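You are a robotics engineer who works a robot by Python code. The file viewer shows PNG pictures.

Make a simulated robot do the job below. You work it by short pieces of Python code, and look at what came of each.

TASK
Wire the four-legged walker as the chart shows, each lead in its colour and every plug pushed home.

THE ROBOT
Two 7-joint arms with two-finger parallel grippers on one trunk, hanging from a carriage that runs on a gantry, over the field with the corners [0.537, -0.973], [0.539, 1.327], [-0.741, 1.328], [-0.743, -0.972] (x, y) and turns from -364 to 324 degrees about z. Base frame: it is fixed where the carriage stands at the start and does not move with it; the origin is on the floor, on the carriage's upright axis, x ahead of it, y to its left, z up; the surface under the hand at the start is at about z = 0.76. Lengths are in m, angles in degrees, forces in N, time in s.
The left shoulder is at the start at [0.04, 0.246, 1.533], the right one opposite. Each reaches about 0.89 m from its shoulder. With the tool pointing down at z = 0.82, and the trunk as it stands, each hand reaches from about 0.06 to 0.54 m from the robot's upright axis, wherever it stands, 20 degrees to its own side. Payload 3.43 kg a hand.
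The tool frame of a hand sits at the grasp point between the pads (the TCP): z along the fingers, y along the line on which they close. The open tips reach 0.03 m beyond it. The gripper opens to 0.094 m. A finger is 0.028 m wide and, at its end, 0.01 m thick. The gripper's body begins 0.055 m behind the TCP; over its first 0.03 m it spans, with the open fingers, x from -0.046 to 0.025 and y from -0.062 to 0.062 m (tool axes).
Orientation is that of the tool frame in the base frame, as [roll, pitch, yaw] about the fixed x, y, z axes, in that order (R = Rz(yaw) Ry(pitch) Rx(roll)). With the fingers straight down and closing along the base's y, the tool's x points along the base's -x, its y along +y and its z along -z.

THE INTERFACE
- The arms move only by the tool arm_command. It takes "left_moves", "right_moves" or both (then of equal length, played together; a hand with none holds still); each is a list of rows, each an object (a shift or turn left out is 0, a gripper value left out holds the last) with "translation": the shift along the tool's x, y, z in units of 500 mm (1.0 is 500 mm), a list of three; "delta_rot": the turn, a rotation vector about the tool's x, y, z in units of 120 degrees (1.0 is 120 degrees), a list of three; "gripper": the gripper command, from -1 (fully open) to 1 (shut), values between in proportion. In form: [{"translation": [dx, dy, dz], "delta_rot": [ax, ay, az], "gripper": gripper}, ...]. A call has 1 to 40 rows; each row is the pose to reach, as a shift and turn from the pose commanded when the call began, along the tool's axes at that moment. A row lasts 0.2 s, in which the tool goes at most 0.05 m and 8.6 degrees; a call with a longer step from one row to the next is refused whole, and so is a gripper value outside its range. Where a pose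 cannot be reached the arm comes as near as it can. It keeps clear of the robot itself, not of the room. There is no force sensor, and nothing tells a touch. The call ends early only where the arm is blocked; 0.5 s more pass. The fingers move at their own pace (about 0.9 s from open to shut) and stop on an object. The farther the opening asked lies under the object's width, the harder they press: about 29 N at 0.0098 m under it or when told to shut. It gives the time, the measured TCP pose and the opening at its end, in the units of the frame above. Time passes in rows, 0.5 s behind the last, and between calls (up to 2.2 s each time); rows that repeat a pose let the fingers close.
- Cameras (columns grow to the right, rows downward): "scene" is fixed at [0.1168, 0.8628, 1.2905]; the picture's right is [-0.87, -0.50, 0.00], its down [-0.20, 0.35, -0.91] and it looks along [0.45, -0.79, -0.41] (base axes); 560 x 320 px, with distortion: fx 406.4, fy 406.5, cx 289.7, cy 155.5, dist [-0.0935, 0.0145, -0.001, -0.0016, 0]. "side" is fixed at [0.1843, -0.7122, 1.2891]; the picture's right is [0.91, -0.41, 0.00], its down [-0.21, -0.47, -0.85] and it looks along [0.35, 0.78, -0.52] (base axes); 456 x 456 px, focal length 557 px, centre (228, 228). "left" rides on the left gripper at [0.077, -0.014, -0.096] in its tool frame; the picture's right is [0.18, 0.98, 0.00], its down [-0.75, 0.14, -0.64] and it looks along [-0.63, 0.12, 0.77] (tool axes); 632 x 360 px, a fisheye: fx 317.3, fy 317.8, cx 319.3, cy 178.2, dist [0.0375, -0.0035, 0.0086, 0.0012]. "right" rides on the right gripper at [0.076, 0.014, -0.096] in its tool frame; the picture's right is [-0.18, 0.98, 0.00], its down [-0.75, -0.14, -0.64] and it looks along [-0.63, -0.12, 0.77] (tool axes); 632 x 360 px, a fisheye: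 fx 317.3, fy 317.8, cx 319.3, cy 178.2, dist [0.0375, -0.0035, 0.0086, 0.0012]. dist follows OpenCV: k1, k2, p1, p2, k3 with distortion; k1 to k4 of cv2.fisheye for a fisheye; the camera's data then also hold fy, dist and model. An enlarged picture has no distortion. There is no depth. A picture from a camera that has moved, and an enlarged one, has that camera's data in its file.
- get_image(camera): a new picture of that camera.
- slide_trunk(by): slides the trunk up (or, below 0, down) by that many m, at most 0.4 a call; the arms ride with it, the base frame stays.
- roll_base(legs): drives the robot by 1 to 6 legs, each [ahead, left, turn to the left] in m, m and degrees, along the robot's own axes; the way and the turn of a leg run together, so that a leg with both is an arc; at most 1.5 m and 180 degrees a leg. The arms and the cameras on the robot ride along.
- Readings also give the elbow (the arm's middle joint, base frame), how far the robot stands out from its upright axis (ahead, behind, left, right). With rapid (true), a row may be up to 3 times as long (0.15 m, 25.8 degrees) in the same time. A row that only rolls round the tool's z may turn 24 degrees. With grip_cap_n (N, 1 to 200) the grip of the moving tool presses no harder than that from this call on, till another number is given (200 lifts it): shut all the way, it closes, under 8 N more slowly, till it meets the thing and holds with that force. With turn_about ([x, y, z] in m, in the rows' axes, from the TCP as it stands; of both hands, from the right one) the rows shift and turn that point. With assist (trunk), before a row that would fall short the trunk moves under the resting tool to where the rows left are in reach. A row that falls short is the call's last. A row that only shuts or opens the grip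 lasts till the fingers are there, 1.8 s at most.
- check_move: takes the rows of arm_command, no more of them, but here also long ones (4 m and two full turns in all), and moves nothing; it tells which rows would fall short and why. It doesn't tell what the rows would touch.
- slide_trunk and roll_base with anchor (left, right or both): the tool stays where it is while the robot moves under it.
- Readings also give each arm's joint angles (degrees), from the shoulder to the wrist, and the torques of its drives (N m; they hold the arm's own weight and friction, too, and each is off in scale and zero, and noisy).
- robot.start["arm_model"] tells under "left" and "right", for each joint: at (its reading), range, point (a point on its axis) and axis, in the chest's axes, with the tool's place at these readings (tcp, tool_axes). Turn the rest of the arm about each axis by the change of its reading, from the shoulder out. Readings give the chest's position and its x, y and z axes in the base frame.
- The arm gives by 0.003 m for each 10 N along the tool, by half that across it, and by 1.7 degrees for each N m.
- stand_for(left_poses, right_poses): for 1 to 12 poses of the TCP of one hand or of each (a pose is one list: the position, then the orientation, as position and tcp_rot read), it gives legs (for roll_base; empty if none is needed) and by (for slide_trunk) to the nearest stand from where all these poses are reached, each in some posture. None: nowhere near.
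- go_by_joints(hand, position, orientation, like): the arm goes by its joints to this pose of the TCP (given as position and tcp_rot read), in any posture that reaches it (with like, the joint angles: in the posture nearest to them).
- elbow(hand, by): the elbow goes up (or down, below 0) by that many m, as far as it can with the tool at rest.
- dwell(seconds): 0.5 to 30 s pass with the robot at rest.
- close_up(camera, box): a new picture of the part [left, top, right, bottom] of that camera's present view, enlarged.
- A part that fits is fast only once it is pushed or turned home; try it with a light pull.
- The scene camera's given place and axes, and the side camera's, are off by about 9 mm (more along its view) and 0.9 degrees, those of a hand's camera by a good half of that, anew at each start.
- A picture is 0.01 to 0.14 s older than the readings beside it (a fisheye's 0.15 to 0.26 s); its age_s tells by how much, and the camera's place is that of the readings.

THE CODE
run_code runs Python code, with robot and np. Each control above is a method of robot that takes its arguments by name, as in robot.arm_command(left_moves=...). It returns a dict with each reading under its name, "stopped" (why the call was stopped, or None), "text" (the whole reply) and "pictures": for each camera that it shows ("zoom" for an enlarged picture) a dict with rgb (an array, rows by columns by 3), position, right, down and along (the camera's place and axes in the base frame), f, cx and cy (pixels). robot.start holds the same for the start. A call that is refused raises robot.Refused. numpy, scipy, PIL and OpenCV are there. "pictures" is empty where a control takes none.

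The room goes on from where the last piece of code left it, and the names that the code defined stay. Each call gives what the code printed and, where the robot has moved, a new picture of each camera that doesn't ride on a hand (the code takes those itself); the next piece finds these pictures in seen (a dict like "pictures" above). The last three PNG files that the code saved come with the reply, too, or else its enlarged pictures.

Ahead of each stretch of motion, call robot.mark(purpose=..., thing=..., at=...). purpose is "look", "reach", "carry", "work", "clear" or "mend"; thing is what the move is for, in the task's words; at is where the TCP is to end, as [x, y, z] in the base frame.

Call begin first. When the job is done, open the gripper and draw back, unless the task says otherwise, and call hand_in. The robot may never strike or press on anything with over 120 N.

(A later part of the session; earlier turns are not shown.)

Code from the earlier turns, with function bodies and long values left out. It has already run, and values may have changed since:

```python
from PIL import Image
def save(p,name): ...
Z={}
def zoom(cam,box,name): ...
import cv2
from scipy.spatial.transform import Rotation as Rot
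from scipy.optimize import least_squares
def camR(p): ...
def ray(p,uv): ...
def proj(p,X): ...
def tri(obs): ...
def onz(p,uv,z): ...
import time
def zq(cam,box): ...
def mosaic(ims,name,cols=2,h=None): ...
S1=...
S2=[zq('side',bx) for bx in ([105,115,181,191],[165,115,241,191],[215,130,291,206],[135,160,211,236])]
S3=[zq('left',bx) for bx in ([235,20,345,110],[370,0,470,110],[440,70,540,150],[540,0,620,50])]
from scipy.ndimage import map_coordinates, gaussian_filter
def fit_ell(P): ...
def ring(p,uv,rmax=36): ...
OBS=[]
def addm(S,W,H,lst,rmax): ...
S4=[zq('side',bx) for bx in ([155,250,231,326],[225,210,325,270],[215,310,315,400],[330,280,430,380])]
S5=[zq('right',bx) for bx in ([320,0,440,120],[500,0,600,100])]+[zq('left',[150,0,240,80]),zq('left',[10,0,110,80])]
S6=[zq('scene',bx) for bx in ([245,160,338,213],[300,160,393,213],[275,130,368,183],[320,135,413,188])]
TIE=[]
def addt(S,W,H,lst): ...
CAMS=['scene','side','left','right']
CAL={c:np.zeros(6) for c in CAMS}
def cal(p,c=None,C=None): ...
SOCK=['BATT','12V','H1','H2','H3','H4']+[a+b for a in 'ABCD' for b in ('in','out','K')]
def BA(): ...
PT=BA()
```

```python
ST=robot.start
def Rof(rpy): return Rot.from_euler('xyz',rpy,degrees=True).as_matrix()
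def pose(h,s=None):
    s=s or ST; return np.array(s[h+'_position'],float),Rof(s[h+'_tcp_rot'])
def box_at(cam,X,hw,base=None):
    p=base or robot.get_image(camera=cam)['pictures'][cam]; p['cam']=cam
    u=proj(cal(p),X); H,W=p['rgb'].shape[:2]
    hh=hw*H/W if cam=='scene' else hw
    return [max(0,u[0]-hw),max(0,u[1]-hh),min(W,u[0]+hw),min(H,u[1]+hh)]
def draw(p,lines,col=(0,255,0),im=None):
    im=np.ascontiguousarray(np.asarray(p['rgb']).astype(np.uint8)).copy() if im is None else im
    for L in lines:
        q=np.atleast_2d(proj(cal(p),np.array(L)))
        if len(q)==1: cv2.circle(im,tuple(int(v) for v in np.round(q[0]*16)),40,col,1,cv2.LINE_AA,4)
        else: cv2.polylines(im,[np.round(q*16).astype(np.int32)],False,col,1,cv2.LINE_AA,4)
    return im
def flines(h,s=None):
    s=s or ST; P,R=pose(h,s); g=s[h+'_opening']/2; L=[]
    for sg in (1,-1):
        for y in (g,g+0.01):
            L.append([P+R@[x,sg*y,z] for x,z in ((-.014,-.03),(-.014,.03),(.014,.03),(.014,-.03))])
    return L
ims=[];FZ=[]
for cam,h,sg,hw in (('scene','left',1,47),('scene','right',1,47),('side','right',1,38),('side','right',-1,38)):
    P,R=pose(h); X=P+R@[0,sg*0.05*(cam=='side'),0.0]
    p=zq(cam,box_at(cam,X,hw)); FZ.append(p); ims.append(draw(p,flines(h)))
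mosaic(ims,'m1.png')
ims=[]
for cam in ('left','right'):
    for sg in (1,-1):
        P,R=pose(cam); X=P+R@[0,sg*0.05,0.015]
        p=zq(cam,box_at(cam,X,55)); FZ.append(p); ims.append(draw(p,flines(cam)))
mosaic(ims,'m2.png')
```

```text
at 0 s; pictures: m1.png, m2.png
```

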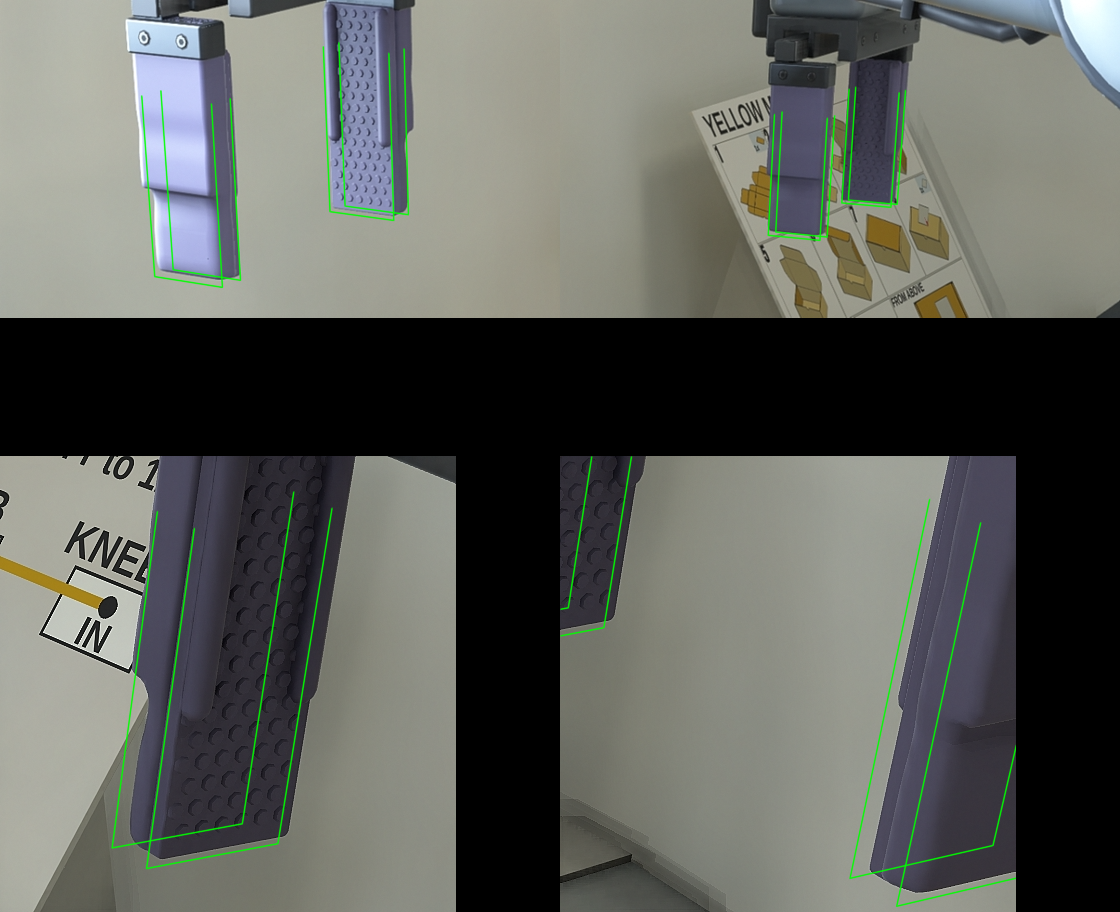

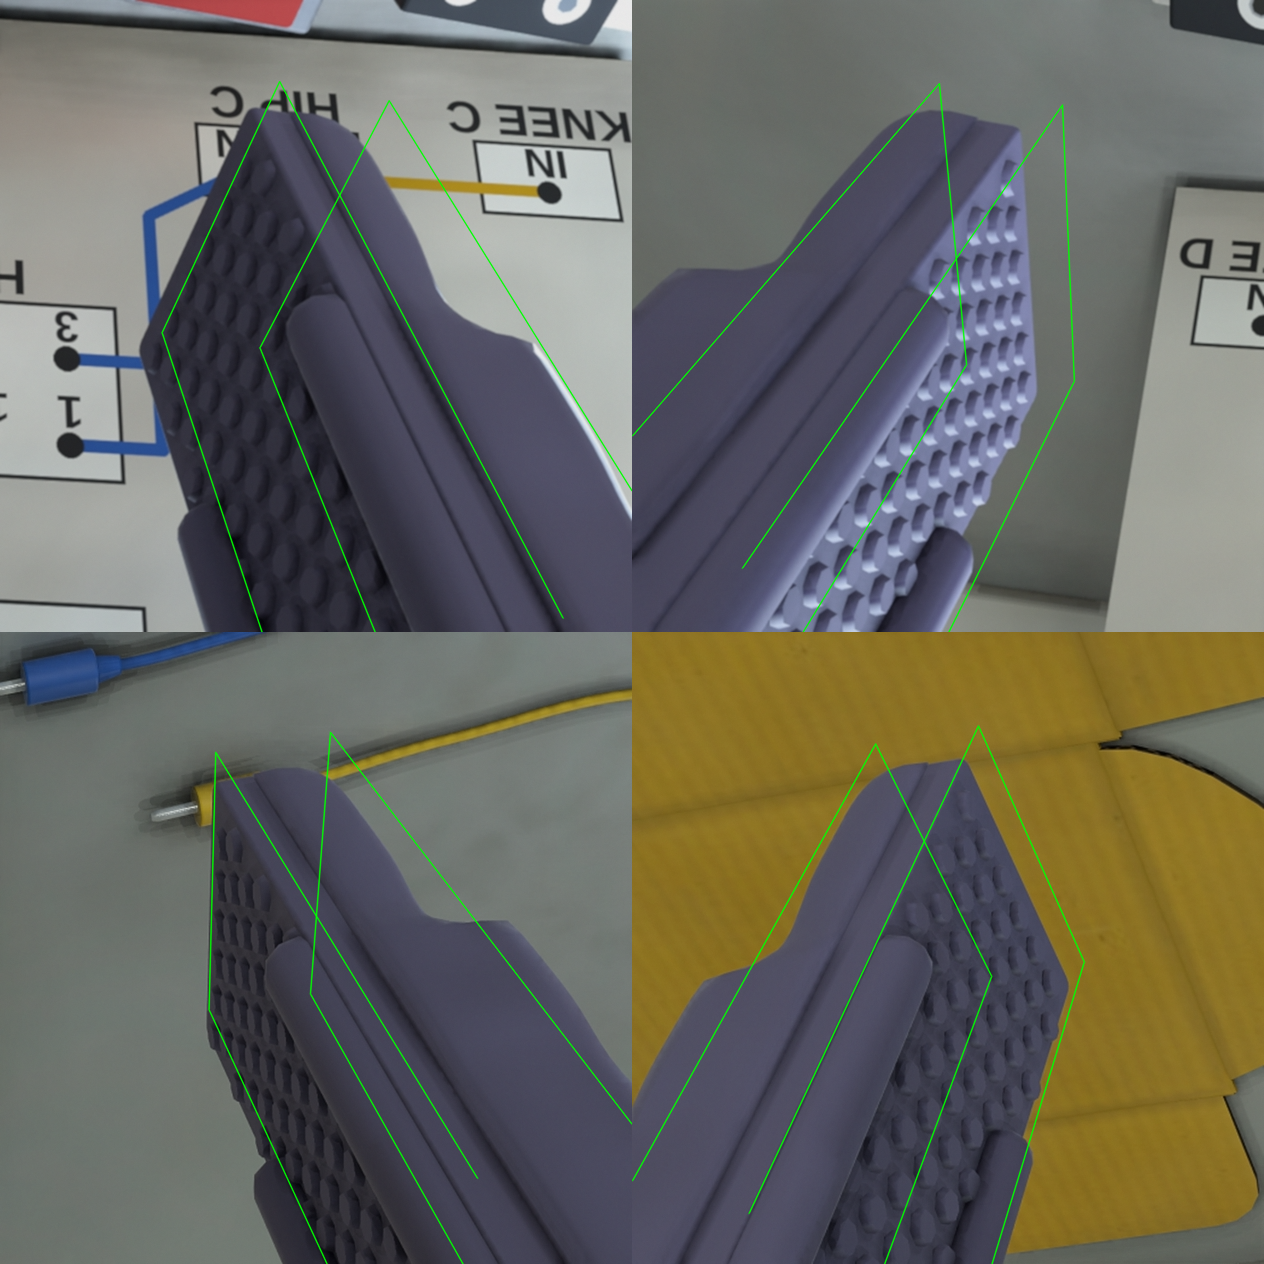

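```python
def crop(p,u,v,hw=30,k=5,grid=10,gain=1.0):
    im=np.asarray(p['rgb'] if isinstance(p,dict) else p).astype(np.float32)*gain
    M=np.array([[k,0,-(u-hw)*k],[0,k,-(v-hw)*k]],float)
    o=np.clip(cv2.warpAffine(im,M,(2*hw*k,2*hw*k),flags=cv2.INTER_CUBIC),0,255).astype(np.uint8)
    for g in range(-hw,hw+1):
        if (u+g)%grid==0:
            x=(g+hw)*k; cv2.line(o,(x,0),(x,8),(0,255,0),1); cv2.putText(o,str(u+g),(x-12,20),0,0.35,(0,255,0),1)
        if (v+g)%grid==0:
            y=(g+hw)*k; cv2.line(o,(0,y),(8,y),(0,255,0),1); cv2.putText(o,str(v+g),(10,y+4),0,0.35,(0,255,0),1)
    return o
C=[(0,330,210),(0,395,212),(0,235,275),(1,315,205),(1,290,200),(2,160,400),(2,285,380),(3,312,415),(4,255,105),(4,140,350),(5,390,125),(5,405,395),(6,215,145),(6,210,395),(7,335,125),(7,435,355)]
mosaic([crop(FZ[i],u,v,gain=1.5 if i!=0 else 1) for i,u,v in C],'m1.png',cols=4)
```

```text
at 0 s; pictures: m1.png
```

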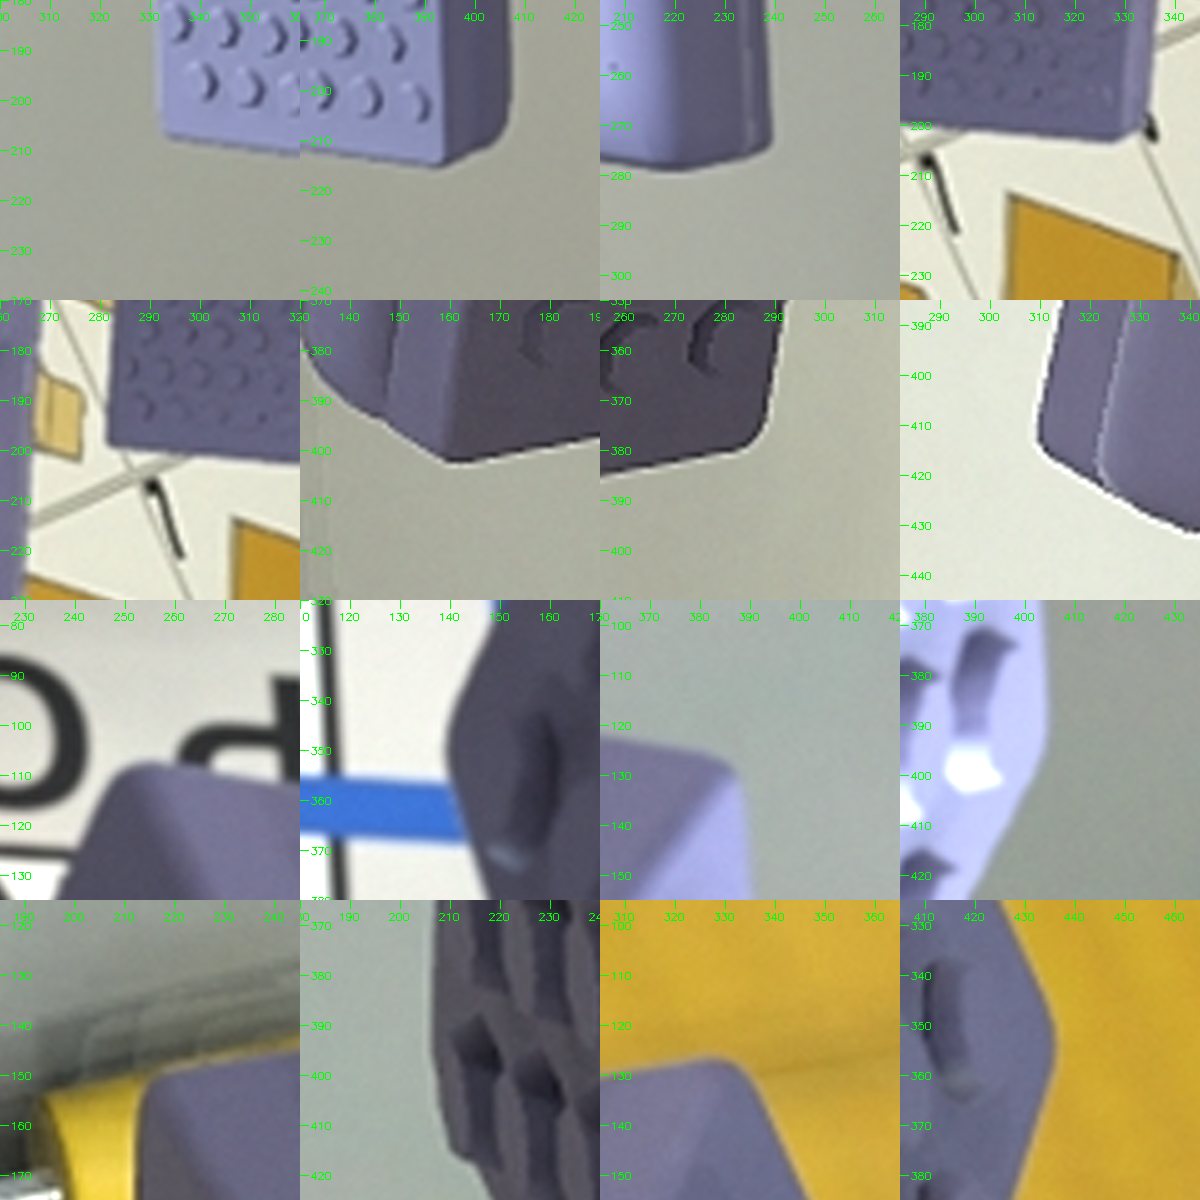

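```python
FING=[(FZ[i],h,sx,sy,np.array(uv),ST) for i,h,sx,sy,uv in [(0,'left',-1,-1,(332.5,209.5)),(0,'left',1,-1,(394,215.5)),(0,'left',1,1,(240,275)),(1,'right',-1,-1,(281.5,199)),(1,'right',1,-1,(329,203.5)),(2,'right',1,1,(158.5,403)),(2,'right',-1,1,(287.5,379)),(3,'right',1,-1,(309,414)),(4,'left',1,1,(251,106)),(4,'left',-1,1,(137.5,350)),(5,'left',1,-1,(387,127)),(5,'left',-1,-1,(405.5,394)),(6,'right',1,1,(214,150)),(6,'right',-1,1,(206,397)),(7,'right',1,-1,(332,125.5)),(7,'right',-1,-1,(437.5,354))]]
for o in OBS+TIE: o[1].setdefault('st',0)
for o in FING: o[0]['st']=0
def BA(verbose=True):
    global FG,PLANES,PERR
    allo=[(n,p,uv,0.35) for n,p,uv in OBS]+[(n,p,uv,1.5) for n,p,uv in TIE]
    names=sorted(set(o[0] for o in allo)); X0={n:PT[n] if n in PT else tri([(cal(p),uv) for m,p,uv,_ in allo if m==n])[0] for n in names}
    keys=sorted(set([(o[1]['cam'],o[1]['st']) for o in allo if o[1]['cam'] in('left','right')]+[(o[1],o[0]['st']) for o in FING]))
    n0=24+3*len(names); n1=n0+6*len(keys)
    x0=np.concatenate([CAL[c] for c in CAMS]+[X0[n] for n in names]+[np.zeros(6*len(keys)),[0.014,0.03,0.001,0.837,0.768]])
    def f(x):
        C={c:x[6*i:6*i+6] for i,c in enumerate(CAMS)}; X={n:x[24+3*i:27+3*i] for i,n in enumerate(names)}
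        E={k:x[n0+6*i:n0+6*i+6] for i,k in enumerate(keys)}
        r=[];cache={}
        for n,p,uv,s in allo:
            if id(p) not in cache:
                c=p['cam']; cache[id(p)]=cal(p,C={c:C[c]+E.get((c,p['st']),0)})
            r.append((proj(cache[id(p)],X[n])-uv)/s)
        for p,h,sx,sy,uv,s in FING:
            P,R=pose(h,s); Y=P+R@[sx*x[-5],sy*(s[h+'_opening']/2+x[-3]),x[-4]]
            r.append((proj(cal(p,C=C),Y)-uv)/(2.5 if p['cam'] in('left','right') else 2.0))
        for c in CAMS:
            k=1 if c in('scene','side') else 0.55
            r.append(C[c][:3]/np.radians(0.55*k)); r.append(C[c][3:]/(np.array([.005,.005,.008])*k))
        for k in keys: r.append(E[k][:3]/np.radians(0.08)); r.append(E[k][3:]/0.0004)
        for n in names:
            if n in SOCK: r.append([(X[n][2]-x[-2])/0.0002])
            elif n[-1] in 'NF': r.append([(X[n][2]-x[-1])/0.0005])
        r.append((x[-5:-2]-[0.014,0.03,0.001])/0.001)
        return np.concatenate(r)
    s=least_squares(f,x0,x_scale=0.001,max_nfev=15); x=s.x
    for i,c in enumerate(CAMS): CAL[c]=x[6*i:6*i+6]; print(c,np.degrees(CAL[c][:3]).round(2),(CAL[c][3:]*1000).round(1))
    cov=np.linalg.inv(s.jac.T@s.jac); FG=x[-5:-2]; PLANES=x[-2:]
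    PERR={k:x[n0+6*i:n0+6*i+6] for i,k in enumerate(keys)}
    print('cost',2*s.cost,len(s.fun),'fing',FG,'planes',x[-2:],'sd',np.sqrt(np.diag(cov))[[24,25,26,-2,-1]])
    if verbose:
        for k in keys: print(k,np.degrees(PERR[k][:3]).round(2),(PERR[k][3:]*1000).round(2))
    return {n:x[24+3*i:27+3*i] for i,n in enumerate(names)}
PT=BA()
for n in PT: print(n,PT[n])
zp=PLANES[1]
# plug dimensions from the right camera's enlargement (y3F)
q=cal(S5[0])
a=[onz(q,uv,zp) for uv in [(233,171),(282,163),(354,154),(378,150)]]
print([np.linalg.norm(a[i+1]-a[i]) for i in range(3)])
o,d1=ray(q,(318,134));o,d2=ray(q,(320,183));print('dia',np.linalg.norm(d1-d2)*np.linalg.norm(a[1]-o))
q=cal(Z['e'],'side')
for n,uvs in dict(b1=[(27,159),(213,407)],y1=[(53,141),(149,317)],r=[(88,141),(193,319)],y2=[(103,115),(254,259)],b2=[(153,111),(279,343)],y3=[(198,123),(331,286)],b3=[(213,106),(431,312)],b4=[(213,76),(411,258)],y4=[(254,82),(418,212)]).items():
    A,B=[onz(q,uv,zp) for uv in uvs]; print(n,A,B,np.linalg.norm(A-B))
```

```text
scene [ 0.02 -0.01  0.18] [ 4.5 -0.3 -9.5]
side [ 0.82  0.17 -0.35] [-0.9 -2.7  2.1]
left [ 0.36 -0.29 -0.33] [ 3.  -2.1  8.2]
right [ 0.01 -0.01  0.27] [-0.3 -2.4 -4.8]
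cost 35.26498135652376 269 fing [0.0137 0.0296 0.0007] planes [0.8357 0.767 ] sd [0.0005 0.0006 0.001  0.001  0.001 ]
('left', 0) [ 0.01 -0.03  0.01] [-0.05  0.08  0.01]
('right', 0) [-0.01 -0.    0.  ] [-0.02  0.01 -0.02]
12V [0.5816 0.3208 0.8357]
AK [0.6617 0.5103 0.8357]
Ain [0.6616 0.4085 0.8357]
Aout [0.6616 0.4365 0.8357]
BATT [0.6644 0.3207 0.8357]
BK [0.6612 0.1311 0.8356]
Bin [0.6613 0.2329 0.8357]
Bout [0.6613 0.2049 0.8357]
CK [0.4721 0.5103 0.8357]
Cin [0.4719 0.4086 0.8357]
Cout [0.472  0.4365 0.8357]
DK [0.4716 0.1314 0.8356]
Din [0.4717 0.2331 0.8357]
Dout [0.4717 0.2052 0.8357]
H1 [0.5816 0.3507 0.8357]
H2 [0.5815 0.2908 0.8357]
H3 [0.5497 0.3507 0.8357]
H4 [0.5496 0.2909 0.8357]
b1N [0.3983 0.0083 0.767 ]
b2N [0.5534 0.0366 0.7671]
b3F [ 0.6284 -0.324   0.767 ]
b3N [0.6198 0.0193 0.7668]
b4F [ 0.6555 -0.2654  0.7668]
b4N [0.649  0.0778 0.7668]
rN [0.4684 0.0117 0.7675]
y1N [0.4348 0.0263 0.7669]
y3F [ 0.573  -0.2663  0.767 ]
y3N [ 0.5882 -0.0037  0.7671]
y4F [ 0.7041 -0.2159  0.7666]
y4N [0.6869 0.0465 0.767 ]
[np.float64(0.013850854307688025), np.float64(0.02020487876505824), np.float64(0.006691950621894185)]
dia 0.012331512943580708
b1 [0.4007 0.0071 0.767 ] [ 0.4233 -0.3352  0.767 ] 0.34307086670597886
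y1 [0.4354 0.0268 0.767 ] [ 0.4193 -0.2376  0.767 ] 0.2649046113168068
r [0.4684 0.0124 0.767 ] [ 0.4502 -0.2536  0.767 ] 0.2666400344891173
y2 [0.5019 0.0522 0.767 ] [ 0.5312 -0.2121  0.767 ] 0.26595626456430477
b2 [0.5548 0.038  0.767 ] [ 0.4989 -0.3026  0.767 ] 0.3451790537441942
y3 [ 0.5883 -0.0027  0.767 ] [ 0.5723 -0.2665  0.767 ] 0.2642614118735483
b3 [0.6195 0.021  0.767 ] [ 0.6283 -0.3237  0.767 ] 0.3447851023946239
b4 [0.6514 0.0789 0.767 ] [ 0.6558 -0.2655  0.767 ] 0.3444845226499999
y4 [0.6878 0.048  0.767 ] [ 0.7032 -0.2175  0.767 ] 0.2659595716123088
at 0 s; pictures: none, as the robot has not moved
```

```python
AM=robot.start['arm_model']
def skew(a): return np.array([[0,-a[2],a[1]],[a[2],0,-a[0]],[-a[1],a[0],0]])
_M={}
for h in ('left','right'):
    m=AM[h]; ax=np.array(m['axis'],float); ax/=np.linalg.norm(ax,axis=1)[:,None]
    _M[h]=dict(at=np.radians(m['at']),lo=np.radians(np.array(m['range'])[:,0]),hi=np.radians(np.array(m['range'])[:,1]),pt=np.array(m['point'],float),ax=ax,K=[skew(a) for a in ax],K2=[skew(a)@skew(a) for a in ax],tcp=np.array(m['tcp'],float),R=np.array(m['tool_axes'],float).T)
def fk(h,q):
    m=_M[h]; R=np.eye(3); t=np.zeros(3); P=[];A=[]
    for i in range(7):
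        P.append(R@m['pt'][i]+t); A.append(R@m['ax'][i])
        d=q[i]-m['at'][i]; Ri=np.eye(3)+np.sin(d)*m['K'][i]+(1-np.cos(d))*m['K2'][i]
        t=t+R@(m['pt'][i]-Ri@m['pt'][i]); R=R@Ri
    return R@m['tcp']+t,R@m['R'],np.array(P),np.array(A)
def rv(R):
    return cv2.Rodrigues(R)[0][:,0]
def ik(h,P,R,q0,n=60,center=0.15):
    m=_M[h]; q=np.array(q0,float); mid=(m['lo']+m['hi'])/2; half=(m['hi']-m['lo'])/2
    for it in range(n):
        p,r,Ps,As=fk(h,q); e=np.r_[P-p,0.3*rv(R@r.T)]
        J=np.r_[np.cross(As,p-Ps).T,0.3*As.T]
        Ji=J.T@np.linalg.inv(J@J.T+1e-4*np.eye(6))
        g=-(np.exp(-(m['hi']-q)/0.3)-np.exp(-(q-m['lo'])/0.3))
        dq=Ji@e+(np.eye(7)-Ji@J)@g*(center if it<n-6 else 0)*3
        s=np.abs(dq).max()
        if s>0.3: dq*=0.3/s
        q=np.clip(q+dq,m['lo'],m['hi'])
    p,r,_,_=fk(h,q); err=np.linalg.norm(np.r_[P-p,0.3*rv(R@r.T)])
    return q,err,np.degrees(np.minimum(m['hi']-q,q-m['lo']).min())
TH=np.radians(60)
def gripR(a,l,th=None):
    th=TH if th is None else th
    a=np.array(a,float);a/=np.linalg.norm(a);l=np.array(l,float);l=l-a*(a@l);l/=np.linalg.norm(l)
    z=np.sin(th)*a-np.cos(th)*l; x=np.cos(th)*a+np.sin(th)*l
    return np.c_[x,np.cross(z,x),z]
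def az(d): return np.array([np.cos(np.radians(d)),np.sin(np.radians(d)),0])
DOWN=np.array([0,0,-1.]);UP=-DOWN
def best_ik(h,P,R):
    out=[]
    for j7 in (-120,0,120):
        for j3 in (-30,30):
            q,e,mg=ik(h,P,R,np.radians([10,15,j3,60,0,-40,j7]),n=35)
            if e<0.002: out.append((mg,q))
    return max(out,key=lambda t:t[0]) if out else (-1,np.zeros(7))
t0=time.time()
for pos in ([0.35,0.25],[0.45,0.05],[0.25,0.45]):
  print('pick',pos)
  for al in range(-135,136,45):
    mg,q=best_ik('left',np.r_[pos,0.787-1.45],gripR(az(al),UP)); print('  ',al,round(mg),np.degrees(q).round(0))
print(time.time()-t0)
```

```text
pick [0.35, 0.25]
   -135 -1 [0. 0. 0. 0. 0. 0. 0.]
   -90 31 [  37.   37. -116.   45.   13.   55. -141.]
   -45 37 [  11.   45.  -81.   68.   23.   21. -135.]
   0 37 [  -8.   30.  -59.   72.   45.   -6. -135.]
   45 24 [  36.   21. -123.   69.   11.  -90.  -34.]
   90 16 [ 22.   6. -83.  41.  33. -99. -57.]
   135 -1 [0. 0. 0. 0. 0. 0. 0.]
pick [0.45, 0.05]
   -135 -1 [0. 0. 0. 0. 0. 0. 0.]
   -90 16 [  39.    6. -111.   18.    3.   55. -137.]
   -45 41 [  25.   21.  -90.   56.   20.    6. -131.]
   0 28 [  24.    5. -105.   45.   49.  -39. -107.]
   45 -1 [0. 0. 0. 0. 0. 0. 0.]
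   90 -1 [0. 0. 0. 0. 0. 0. 0.]
   135 -1 [0. 0. 0. 0. 0. 0. 0.]
pick [0.25, 0.45]
   -135 -1 [0. 0. 0. 0. 0. 0. 0.]
   -90 -1 [0. 0. 0. 0. 0. 0. 0.]
   -45 41 [  -6.   51.  -64.   48.   27.   51. -131.]
   0 42 [ -24.   44.  -45.   66.   42.   13. -121.]
   45 31 [ -26.   20.  -24.   72.   53.  -12. -129.]
   90 22 [ 11.  39. -77.  71.  11. -93. -33.]
   135 15 [  14.   21.  -24.   39.  -45. -100.   11.]
3.3025004863739014
at 0 s; pictures: none, as the robot has not moved
```

```python
qa,qc,qd,qf=cal(Z['a'],'scene'),cal(Z['c'],'side'),cal(Z['d'],'left'),cal(Z['f'],'left')
qh=cal(Z['h'],'side')
print('BATT dot',tri([(qa,(389,206)),(qf,(313,409)),(qh,(22,135))]))
print('hipB in',tri([(qa,(472,169)),(qf,(198,400)),(qh,(90,166))]))
print('kneeD',tri([(qf,(87,201)),(qh,(74,401))]))
A_=tri([(qa,(389,206)),(qf,(313,409)),(qh,(22,135))])[0];B_=tri([(qa,(472,169)),(qf,(198,400)),(qh,(90,166))])[0];C_=tri([(qf,(87,201)),(qh,(74,401))])[0]
nC=np.cross(B_-A_,C_-A_);nC/=np.linalg.norm(nC);print(nC)
def onplane(p,uv,X,n):
    o,d=ray(p,uv);return o+d*((X-o)@n)/(d@n)
print('corners',onplane(qa,(10,190),A_,nC),onplane(qa,(510,6),A_,nC),onplane(qd,(48,377),A_,nC),onplane(qd,(474,404),A_,nC))
SC,HC=0.005,-0.0055
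def tcp_for(rear,a,l,sc=SC,hc=HC):
    R=gripR(a,l); a=np.array(a,float)/np.linalg.norm(a); l=np.array(l,float); l=l-a*(a@l); l/=np.linalg.norm(l)
    C=np.array(rear)+a*sc+l*hc
    return C-R[:,2]*0.0296+R[:,0]*0.0137,R
def ins_pose(n,lam,dz=0): return tcp_for(PT[n]+[0,0,0.020+dz],DOWN,az(lam))
def marg(h,P,R,bx,by,cz,hd=0):
    Q=Rot.from_euler('z',hd,degrees=True).as_matrix()
    return best_ik(h,Q.T@(P-[bx,by,cz]),Q.T@R)
t0=time.time()
for cz in (1.53,1.45,1.38):
  for bx in (0.1,0.2,0.3):
    out=[]
    for x in (0.42,0.55,0.70):
        P,R=tcp_for([x,-0.23,0.767],az(270),UP); out.append(round(marg('right',P,R,bx,0.2,cz)[0]))
    for h,n,lam in (('right','BATT',270),('left','12V',120),('right','DK',270),('left','Dout',195),('right','H3',200),('left','AK',90)):
        out.append(round(marg(h,*ins_pose(n,lam),bx,0.2 if n!='AK' else 0.4,cz)[0]))
    print(cz,bx,out)
print(time.time()-t0)
```

```text
BATT dot (array([0.8276, 0.3158, 0.9413]), array([0.0004, 0.0004, 0.0005]))
hipB in (array([0.8357, 0.2344, 0.9393]), array([0.0007, 0.0008, 0.0005]))
kneeD (array([0.7717, 0.1317, 0.8084]), array([0.0002, 0.0002]))
[ 0.8616  0.0981 -0.4981]
corners [0.8517 0.5303 1.0252] [0.8991 0.1168 1.0257] [0.7523 0.0964 0.7679] [0.7037 0.5118 0.7656]
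1.53 0.1 [9, -1, -1, -1, 52, 51, 32, 11, -1]
1.53 0.2 [36, -1, -1, 6, 62, 57, 33, 19, 46]
1.53 0.3 [33, 35, -1, 27, 52, 50, 21, 21, 51]
1.45 0.1 [25, 19, -1, -1, 51, 44, 35, 21, 36]
1.45 0.2 [18, 27, -1, 25, 46, 41, 27, 25, 42]
1.45 0.3 [16, 19, 32, 35, 36, 33, 19, 25, 45]
1.38 0.1 [12, 26, -1, 14, 43, 39, 25, 24, 37]
1.38 0.2 [9, 13, 29, 31, 35, 30, 18, 28, 38]
1.38 0.3 [9, 10, 16, 38, 23, 20, 13, 27, 39]
8.86827826499939
at 0 s; pictures: none, as the robot has not moved
```

```python
from scipy.spatial.transform import Slerp, RotationSpline
from scipy.interpolate import CubicSpline, PchipInterpolator
NST=[0]
def upd(r):
    global ST
    ST={k:v for k,v in r.items() if k not in('pictures',)}; NST[0]+=1; ST['n']=NST[0]
    if r['stopped']: print('STOPPED',r['stopped'],r['text'][:600])
def show():
    for h in('left','right'): print(h,np.array(ST[h+'_position']),ST[h+'_tcp_rot'],'open',ST[h+'_opening'],'q',ST[h+'_joint angles'])
    print('t',ST['t'],'base',ST['robot x, y, heading'],'chest',ST['chest position'])
def gv(w): return float(np.clip(1-w/0.047,-1,1))
def dense(W,n=400):
    # smooth curve through waypoints (P,R); returns P,Rot and a length measured in rows
    P=np.array([w[0] for w in W]); R=Rot.from_matrix([w[1] for w in W])
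    d=np.maximum(np.linalg.norm(np.diff(P,axis=0),axis=1)/0.05,(R[:-1].inv()*R[1:]).magnitude()/np.radians(8.6))+1e-3
    t=np.r_[0,np.cumsum(d)]; tt=np.linspace(0,t[-1],n)
    if len(W)==2: PP=P[0]+(P[1]-P[0])*(tt/t[-1])[:,None]; RR=Slerp(t,R)(tt)
    else: PP=PchipInterpolator(t,P)(tt); RR=RotationSpline(t,R)(tt)
    return PP,RR
def arclen(PP,RR,v,w):
    return np.r_[0,np.cumsum(np.maximum(np.linalg.norm(np.diff(PP,axis=0),axis=1)/v,(RR[:-1].inv()*RR[1:]).magnitude()/np.radians(w))+1e-9)]
def prof(n,ramp):
    k=np.arange(n)+0.5; vel=np.minimum(1,np.minimum(k,n-k)/ramp); return np.cumsum(vel)
def plan(paths,v=0.04,w=7.5,ramp=2.0,nmin=1):
    D={h:dense([pose(h)]+list(W)) for h,W in paths.items()}
    S={h:arclen(*D[h],v,w) for h in D}; L=max(s[-1] for s in S.values())
    n=nmin
    while prof(n,ramp)[-1]<L: n+=1
    u=prof(n,ramp); u/=u[-1]; out={}
    for h in D:
        PP,RR=D[h]; s=S[h]; x=np.clip(u*s[-1],0,s[-1])
        out[h]=list(zip(np.array([np.interp(x,s,PP[:,i]) for i in range(3)]).T,Slerp(s,RR)(x).as_matrix()))
    return out
def rows(h,seq,grip=None):
    P0,R0=pose(h); o=[]
    for i,(P,R) in enumerate(seq):
        r={'translation':(R0.T@(P-P0)/0.5).tolist(),'delta_rot':(Rot.from_matrix(R0.T@R).as_rotvec()/np.radians(120)).tolist()}
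        g=grip[i] if isinstance(grip,(list,np.ndarray)) else grip
        if g is not None: r['gripper']=float(g)
        o.append(r)
    return o
def chk(pl,grip={}):
    r=robot.check_move(**{h+'_moves':rows(h,pl[h],grip.get(h)) for h in pl}); print(len(next(iter(pl.values()))),'rows:',r['text']); return r
def run(pl,grip={},**kw):
    r=robot.arm_command(**{h+'_moves':rows(h,pl[h],grip.get(h)) for h in pl},**kw); upd(r)
    for h in pl:
        P,R=pose(h); print(h,'miss mm',((P-pl[h][-1][0])*1000).round(1),'deg',np.degrees(rv(R@pl[h][-1][1].T)).round(2),'open',ST[h+'_opening'])
    return r
def simq(h,seq,base=None,q0=None,every=3):
    bx,by,cz,hd=base if base is not None else (*ST['chest position'],ST['robot x, y, heading'][2])
    Q=Rot.from_euler('z',hd,degrees=True).as_matrix(); q=np.radians(ST[h+'_joint angles']) if q0 is None else q0
    for i,(P,R) in enumerate(seq):
        q,e,mg=ik(h,Q.T@(P-[bx,by,cz]),Q.T@R,q,n=12)
        if i%every==0 or i==len(seq)-1: print(i,np.degrees(q).round(0),round(mg),round(e,4))
    return q
q=cal(S4[2]); tip=onz(q,(246,303),0.767); rear=onz(q,(200,222),0.767); print(tip,rear,np.linalg.norm(tip-rear))
aR=(tip-rear)/np.linalg.norm(tip-rear); print(aR)
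rearR=tip-aR*0.033
Pg,Rg=tcp_for(rearR,aR,UP); print(Pg)
for base in ([0.25,0.15,1.49],[0.25,0.05,1.49],[0.28,0.2,1.49]):
    off=np.array(base)-[0,0,1.534]
    pl=plan({'right':[(Pg+[0,0,0.06]-off,Rg)]})
    print(base); simq('right',pl['right']); chk(pl)
```

```text
[ 0.4511 -0.2532  0.767 ] [ 0.4539 -0.2188  0.767 ] 0.034509117596308925
[-0.0833 -0.9965  0.    ]
[ 0.455  -0.2066  0.7882]
[0.25, 0.15, 1.49]
0 [  22.    4.    6.   80.    2. -103.  -11.] 12 0.0
3 [  13.   11.   -4.   85.    2. -107.  -18.] 8 0.0
6 [   5.   19.  -18.   89.    1. -108.  -22.] 7 0.0
9 [   2.   28.  -34.   89.   -1. -108.  -21.] 7 0.0
12 [   3.   34.  -55.   85.   -3. -107.  -18.] 8 0.0
15 [   7.   34.  -71.   79.   -5. -107.  -16.] 8 0.0
16 rows: right hand would fall short: row 3, 4, 5, 6, 7, 8, 9, 10, 11, 12, 13, 14, 15, 16 (row 3: the arm would meet the robot's body; short by 0.029 m and 7.0 degrees; another posture of the arm reaches the last pose; with assist the robot looks for a place from which the rows are in reach)
[0.25, 0.05, 1.49]
0 [  22.    4.    6.   81.    2. -103.  -11.] 12 0.0
3 [  13.   10.   -7.   86.    3. -108.  -16.] 7 0.0
6 [   7.   17.  -23.   89.    2. -110.  -18.] 5 0.0
9 [   5.   23.  -41.   88.    0. -112.  -17.] 3 0.0
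12 [   7.   25.  -61.   82.   -2. -113.  -15.] 2 0.0
15 [   9.   22.  -75.   74.   -3. -113.  -15.] 2 0.0
16 rows: right hand would fall short: row 3, 4, 5, 6, 7, 8, 9, 10, 11, 12, 13, 14, 15, 16 (row 3: the arm would meet the robot's body; short by 0.028 m and 7.0 degrees; the last pose is in reach with the trunk moved by -0.25 m; with assist the robot looks for a place from which the rows are in reach)
[0.28, 0.2, 1.49]
0 [  22.    4.    6.   81.    2. -103.  -11.] 12 0.0
3 [  12.   11.   -3.   86.    2. -107.  -19.] 8 0.0
6 [   3.   21.  -15.   91.    1. -107.  -24.] 8 0.0
9 [  -3.   31.  -30.   92.   -1. -105.  -23.] 10 0.0
12 [  -1.   40.  -53.   89.   -3. -104.  -18.] 11 0.0
15 [   3.   41.  -71.   83.   -5. -103.  -14.] 12 0.0
16 rows: right hand would fall short: row 3, 4, 5, 6, 7, 8, 9, 10, 11, 12, 13, 14, 15, 16 (row 3: the arm would meet the robot's body; short by 0.032 m and 7.0 degrees; another posture of the arm reaches the last pose; with assist the robot looks for a place from which the rows are in reach)
at 0 s; pictures: scene, side
```

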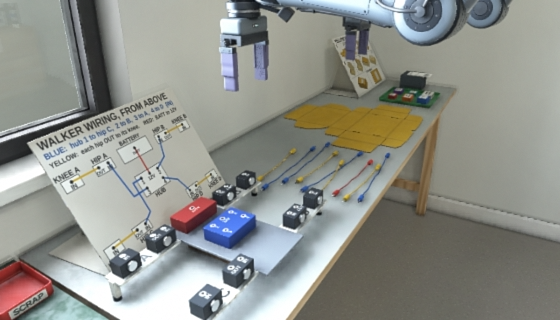

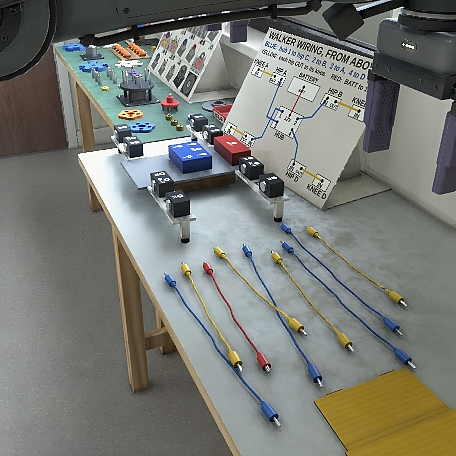

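```python
def all_ik(h,P,R,base):
    bx,by,cz,hd=base; Q=Rot.from_euler('z',hd,degrees=True).as_matrix(); out=[]
    for j7 in (-120,0,120):
        for j3 in (-60,0,60):
            q,e,mg=ik(h,Q.T@(P-[bx,by,cz]),Q.T@R,np.radians([10,15,j3,60,0,-40,j7]),n=40)
            if e<0.002 and not any(np.abs(q-o[1]).max()<0.3 for o in out): out.append((mg,q))
    return out
for base in ([0.2,0.2,1.53,0],[0.28,0.25,1.49,0],[0.25,0.2,1.49,-20],[0.3,0.25,1.49,-30],[0.35,0.25,1.49,-45]):
    print(base)
    for mg,q in all_ik('right',Pg,Rg,base): print('   ',round(mg),np.degrees(q).round(0))
P0,R0=pose('right')
off=np.array([0.28,0.22,-0.04])
for W in ([(P0+[-0.12,-0.04,-0.15],R0)],[(P0+[-0.15,-0.04,-0.17],R0),(Pg+[0,0,0.06]-off,Rg)],[(P0+[-0.2,-0.06,-0.17],gripR(DOWN,az(200),np.radians(85))@np.eye(3)),(Pg+[0,0,0.06]-off,Rg)]):
    pl=plan({'right':W}); simq('right',pl['right'],every=4); chk(pl)
```

```text
[0.2, 0.2, 1.53, 0]
    32 [ 13.  16. -73.  34.  10. -80. -31.]
    10 [  22.   -9.   79.   16.   39.   48. -162.]
    32 [ 17.  17. -76.  34. -12. -80. -10.]
    8 [ 26. -15. 122.  31. -22.  46. 138.]
[0.28, 0.25, 1.49, 0]
    28 [  2.  32. -75.  59.  38. -87. -50.]
    11 [  -6.   12.  -39.   43.   73.  -54. -101.]
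    15 [  -8.   -4.    2.   46.   69.  -17. -124.]
    26 [  6.  36. -73.  64.  -8. -89.  -9.]
    28 [ 11.  34. -75.  59. -39. -87.  18.]
    1 [ 32. -22. 132.  62. -25.  24. 141.]
[0.25, 0.2, 1.49, -20]
    29 [ 19.  15. -91.  45.  30. -86. -53.]
    4 [  15.  -19.   30.   23.   61.   25. -144.]
    26 [ 23.  17. -91.  49.  -5. -89. -22.]
    28 [ 26.  15. -91.  46. -26. -87.  -3.]
[0.3, 0.25, 1.49, -30]
    36 [ 21.  16. -96.  44.  34. -79. -60.]
    8 [  11.  -15.    8.   25.   61.   12. -140.]
    32 [  27.   19. -100.   50.   -0.  -83.  -27.]
[0.35, 0.25, 1.49, -45]
    33 [  24.   10. -106.   40.   34.  -74.  -63.]
    6 [  11.  -17.    2.   23.   56.   17. -145.]
    35 [  30.   12. -112.   46.    9.  -79.  -37.]
0 [  21.    4.    7.   80.    2. -102.  -11.] 13 0.0
4 [  7.   2.  14.  82.   3. -89. -17.] 25 0.0
6 [  4.   1.  17.  81.  -2. -85. -15.] 24 0.0
7 rows: every row is in reach
0 [  21.    4.    7.   80.    2. -102.  -11.] 13 0.0
4 [  7.   1.  14.  82.   2. -88. -16.] 24 0.0
8 [ -9.   7.  12.  87.  -9. -83. -13.] 30 0.0
12 [-15.  24. -10.  88. -10. -88. -10.] 27 0.0
16 [-10.  37. -37.  86. -10. -93.  -9.] 22 0.0
20 [   2.   42.  -66.   82.  -11. -100.  -10.] 15 0.0
21 [   2.   42.  -68.   81.  -10. -100.  -10.] 15 0.0
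22 rows: every row is in reach
0 [  21.    3.    8.   81.    2. -102.  -11.] 13 0.0
4 [  3.  -2.  19.  89.  -1. -89. -28.] 21 0.0
8 [-13.   1.  25.  92. -25. -76. -28.] 24 0.0
12 [-23.  27.  -6.  94. -17. -78. -16.] 37 0.0
16 [-10.  42. -44.  89. -10. -90. -10.] 25 0.0
20 [   2.   42.  -69.   81.   -9. -100.  -11.] 15 0.0
21 rows: every row is in reach
at 0 s; pictures: scene, side
```

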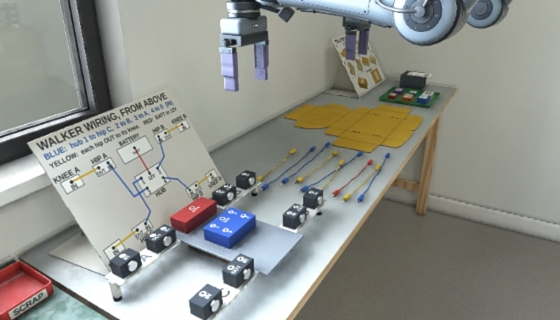

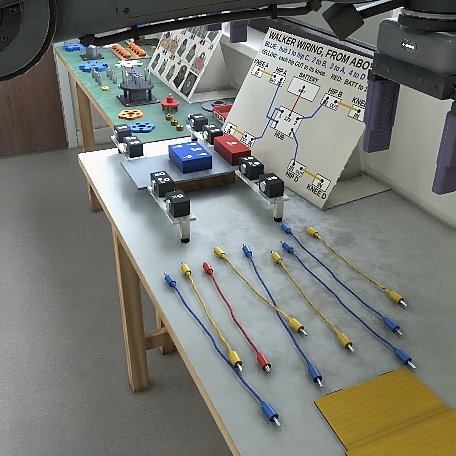

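```python
off=np.array([0.22,0.2,0])
P0,R0=pose('right'); L0,LR0=pose('left')
RL=gripR(DOWN,az(110))
pl=plan({'right':[(P0+[-0.15,-0.04,-0.16],R0),(Pg+[0,0,0.06]-off,Rg)],'left':[(L0+[-0.14,-0.03,-0.07],Rot.from_rotvec(rv(RL@LR0.T)*0.3).as_matrix()@LR0),(np.array([0.28,0.10,1.0]),RL)]})
simq('left',pl['left'],every=5);simq('right',pl['right'],every=5)
r=chk(pl)
if 'every row' in r['text']:
    robot.mark(purpose='reach',thing='red lead',at=(Pg+[0,0,0.06]-off).tolist())
    r=run(pl,{'right':gv(0.022),'left':gv(0.03)}); show()
    IM={}
    for c in ('left','right'):
        IM[c]=robot.get_image(camera=c)['pictures'][c]; IM[c]['cam']=c
    mosaic([IM['left'],IM['right']],'m1.png')
```

```text
0 [  28.   -2.   -4.   76.    1. -104.    3.] 11 0.0
5 [  9.  -3.  -6.  94.  10. -98. -16.] 17 0.0
10 [-10. -11.  -3. 108.  13. -89. -43.] 12 0.0
15 [-22. -23.  13. 113. -20. -81. -54.] 0 0.0378
20 [-14.  29. -24. 113. -53. -44.  19.] 31 0.0
21 [-10.  35. -32. 113. -48. -41.  23.] 31 0.0
0 [  21.    4.    7.   81.    2. -102.  -11.] 13 0.0
5 [  2.  -0.  17.  85.   2. -86. -18.] 23 0.0
10 [-10.  16.  -2.  82.  -7. -83. -12.] 32 0.0
15 [ -3.  30. -36.  74.  -8. -88. -10.] 27 0.0
20 [ 10.  31. -69.  64. -10. -94. -13.] 21 0.0
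21 [ 10.  31. -71.  64. -10. -95. -14.] 20 0.0
22 rows: left hand would fall short: row 11, 12, 13, 14, 15, 16, 17, 18, 19, 20, 21, 22 (row 11: the arm would meet the robot's body; short by 0.009 m and 2.0 degrees; another posture of the arm reaches the last pose; with assist the robot looks for a place from which the rows are in reach)
at 0 s; pictures: scene, side
```

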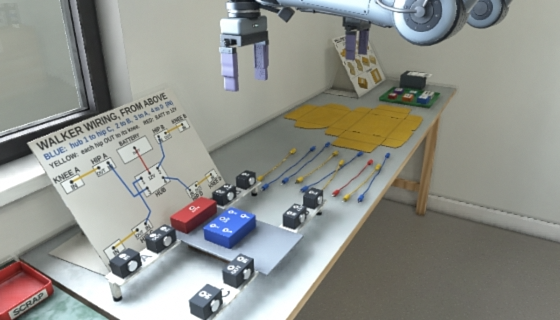

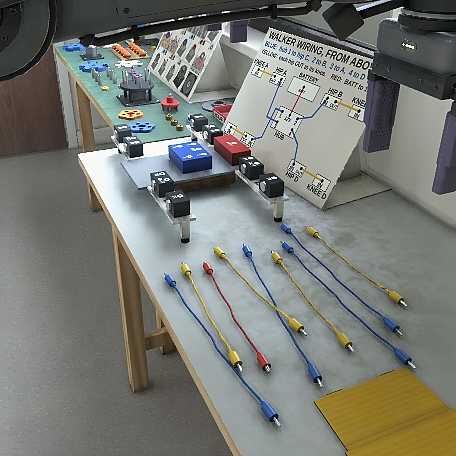

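```python
def mid(Ra,Rb,f): return Rot.from_rotvec(rv(Rb@Ra.T)*f).as_matrix()@Ra
for W in ([(np.array([0.30,0.15,0.98]),RL)],
          [(np.array([0.42,0.24,1.02]),mid(LR0,RL,0.4)),(np.array([0.30,0.15,0.98]),RL)],
          [(np.array([0.42,0.24,1.02]),mid(LR0,RL,0.4)),(np.array([0.30,0.15,0.98]),RL),(np.array([0.25,-0.15,0.96]),RL)],
          [(np.array([0.42,0.24,1.02]),mid(LR0,RL,0.4)),(np.array([0.30,0.15,0.98]),RL),(np.array([0.25,-0.05,0.96]),gripR(DOWN,az(90)))]):
    pl=plan({'left':W}); simq('left',pl['left'],every=5); chk(pl)
```

```text
0 [  27.   -2.   -4.   76.    1. -103.    2.] 12 0.0
5 [ -0. -11.   3. 102.   6. -93. -41.] 12 0.0
10 [ -13.  -23.   26.  113.    8.  -88. -109.] 0 0.1568
12 [ -12.  -23.   25.  112.   41.  -89. -147.] 0 0.1741
13 rows: left hand would fall short: row 6, 8, 9, 10, 11, 12, 13 (row 6: the arm would meet the robot's body; short by 0.016 m and 4.0 degrees; another posture of the arm reaches the last pose; with assist the robot looks for a place from which the rows are in reach)
0 [  27.   -2.   -4.   76.    1. -103.    3.] 12 0.0
5 [ -3. -10.  11. 102.   3. -91. -38.] 13 0.0
10 [-10. -23.  36. 113.  -8. -88. -93.] 0 0.1532
13 [ -12.  -23.   25.  113.   39.  -89. -145.] 0 0.1762
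14 rows: left hand would fall short: row 7, 8, 9, 10, 11, 12, 13, 14 (row 7: the arm would meet the robot's body; short by 0.025 m and 6.0 degrees; another posture of the arm reaches the last pose; with assist the robot looks for a place from which the rows are in reach)
0 [  27.   -2.   -4.   77.    1. -103.    2.] 12 0.0
5 [ -4. -12.  12. 103.   1. -91. -41.] 11 0.0
10 [ -10.  -23.   32.  113.    8.  -89. -110.] 0 0.1585
15 [-33. -23.  -0. 105. -27. -65. -61.] 0 0.0041
20 [ -1.   6. -60.  89. -12. -54.   2.] 29 0.0
21 rows: left hand would fall short: row 6, 7, 8, 9, 10, 11, 12, 13, 14, 15, 16, 17, 18, 19, 20, 21 (row 6: the arm would meet the robot's body; short by 0.004 m and 1.0 degrees; another posture of the arm reaches the last pose; with assist the robot looks for a place from which the rows are in reach)
0 [  27.   -2.   -4.   77.    1. -103.    3.] 12 0.0
5 [ -3. -11.  12. 102.   2. -91. -40.] 12 0.0
10 [ -10.  -23.   35.  114.   -2.  -88. -101.] 0 0.1695
15 [ -29.  -23.    9.  108.   -5.  -80. -106.] 0 0.1414
18 [-17.  -2. -21.  96. -47. -62. -26.] 21 0.0
19 rows: left hand would fall short: row 7, 8, 9, 10, 11, 12, 13, 14, 15, 16, 17, 18, 19 (row 7: the arm would meet the robot's body; short by 0.027 m and 7.0 degrees; another posture of the arm reaches the last pose; with assist the robot looks for a place from which the rows are in reach)
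at 0 s; pictures: scene, side
```

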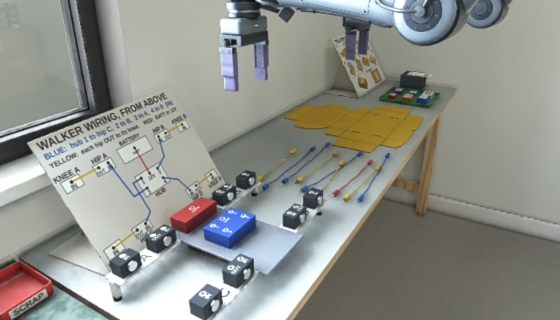

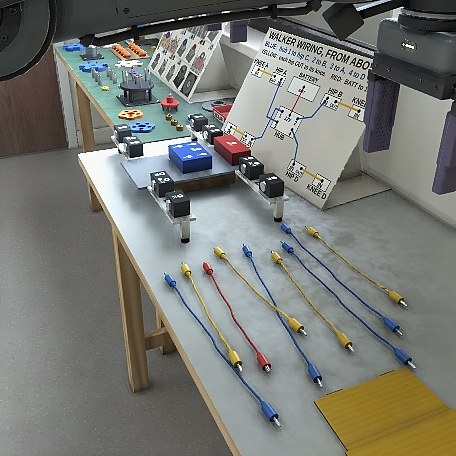

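```python
for W in ([(np.array([0.47,0.17,1.04]),gripR(DOWN,az(175),np.radians(65))),(np.array([0.30,0.12,0.98]),gripR(DOWN,az(130)))],
          [(np.array([0.47,0.17,1.04]),gripR(DOWN,az(175),np.radians(65))),(np.array([0.30,0.12,0.98]),RL)],
          [(np.array([0.47,0.17,1.04]),gripR(DOWN,az(175),np.radians(65))),(np.array([0.30,0.12,0.98]),gripR(DOWN,az(130))),(np.array([0.25,-0.15,0.96]),gripR(DOWN,az(90)))]):
    pl=plan({'left':W}); simq('left',pl['left'],every=3); chk(pl)
```

```text
0 [  27.   -2.   -5.   77.    1. -102.    4.] 13 0.0
3 [  0.   3. -12. 101.   2. -80.   8.] 26 0.0
6 [-14.  20. -22. 110. -13. -57.  23.] 34 0.0
9 [-12.  35. -34. 111. -25. -46.  30.] 33 0.0
11 [ -8.  41. -42. 112. -24. -42.  31.] 32 0.0
12 rows: every row is in reach
0 [  27.   -2.   -5.   77.    1. -103.    4.] 12 0.0
3 [  1.   2. -12. 100.   3. -81.   7.] 25 0.0
6 [-14.  21. -22. 110. -10. -56.  22.] 34 0.0
9 [-11.  35. -33. 110. -25. -44.  31.] 34 0.0
12 [  0.  44. -46. 109. -36. -35.  32.] 35 0.0
14 [  6.  47. -53. 109. -37. -31.  31.] 35 0.0
15 rows: every row is in reach
0 [  27.   -2.   -5.   77.    1. -103.    4.] 12 0.0
3 [  1.   3. -12. 100.   3. -81.   7.] 26 0.0
6 [-15.  21. -22. 111. -10. -56.  23.] 33 0.0
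9 [-14.  37. -35. 113. -20. -45.  30.] 31 0.0
12 [ -2.  39. -50. 110. -29. -41.  28.] 34 0.0
15 [ 10.  27. -65. 101. -33. -43.  25.] 43 0.0
18 [ 20.  11. -74.  86. -38. -42.  25.] 34 0.0
19 [ 21.  10. -75.  85. -38. -41.  26.] 33 0.0
20 rows: every row is in reach
at 0 s; pictures: scene, side
```

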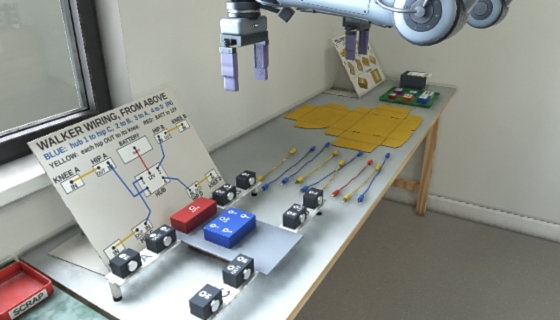

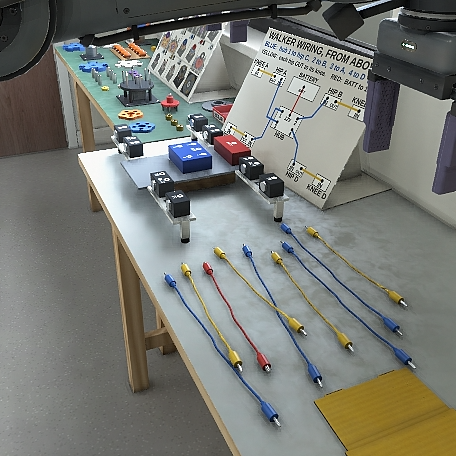

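```python
RL=gripR(DOWN,az(120))
pl=plan({'right':[(P0+[-0.15,-0.04,-0.16],R0),(Pg+[0,0,0.06]-off,Rg)],'left':[(np.array([0.47,0.17,1.04]),gripR(DOWN,az(175),np.radians(65))),(np.array([0.28,0.10,0.98]),RL)]})
r=chk(pl)
IM={}
def look(cams=('left','right'),name='m1.png'):
    for c in cams:
        IM[c]=robot.get_image(camera=c)['pictures'][c]; IM[c]['cam']=c; IM[c]['st']=ST['n']
    if name: mosaic([IM[c] for c in cams],name)
if 'every row' in r['text']:
    robot.mark(purpose='reach',thing='red lead',at=(Pg+[0,0,0.06]-off).tolist())
    r=run(pl,{'right':gv(0.022),'left':gv(0.03)}); show(); look()
```

```text
22 rows: every row is in reach
right miss mm [1.  0.1 0. ] deg [ 0.2  -0.02 -0.22] open 0.0217
left miss mm [0.3 1.3 0. ] deg [-0.09 -0.05  0.1 ] open 0.0297
left [0.2803 0.1013 0.98  ] [180.0, 30.1, 120.1] open 0.0297 q [-23.9, 18.0, -15.1, 111.2, -43.0, -48.3, 4.7]
right [ 0.236  -0.4065  0.8482] [180.0, -59.8, -95.0] open 0.0217 q [9.9, 31.7, -70.3, 64.3, -7.5, -94.7, -15.8]
t 4.8 base [0.0014, 0.0007, -0.2] chest [-0.0008, -0.0007, 1.5341]
at 5 s; pictures: scene, side, m1.png
```

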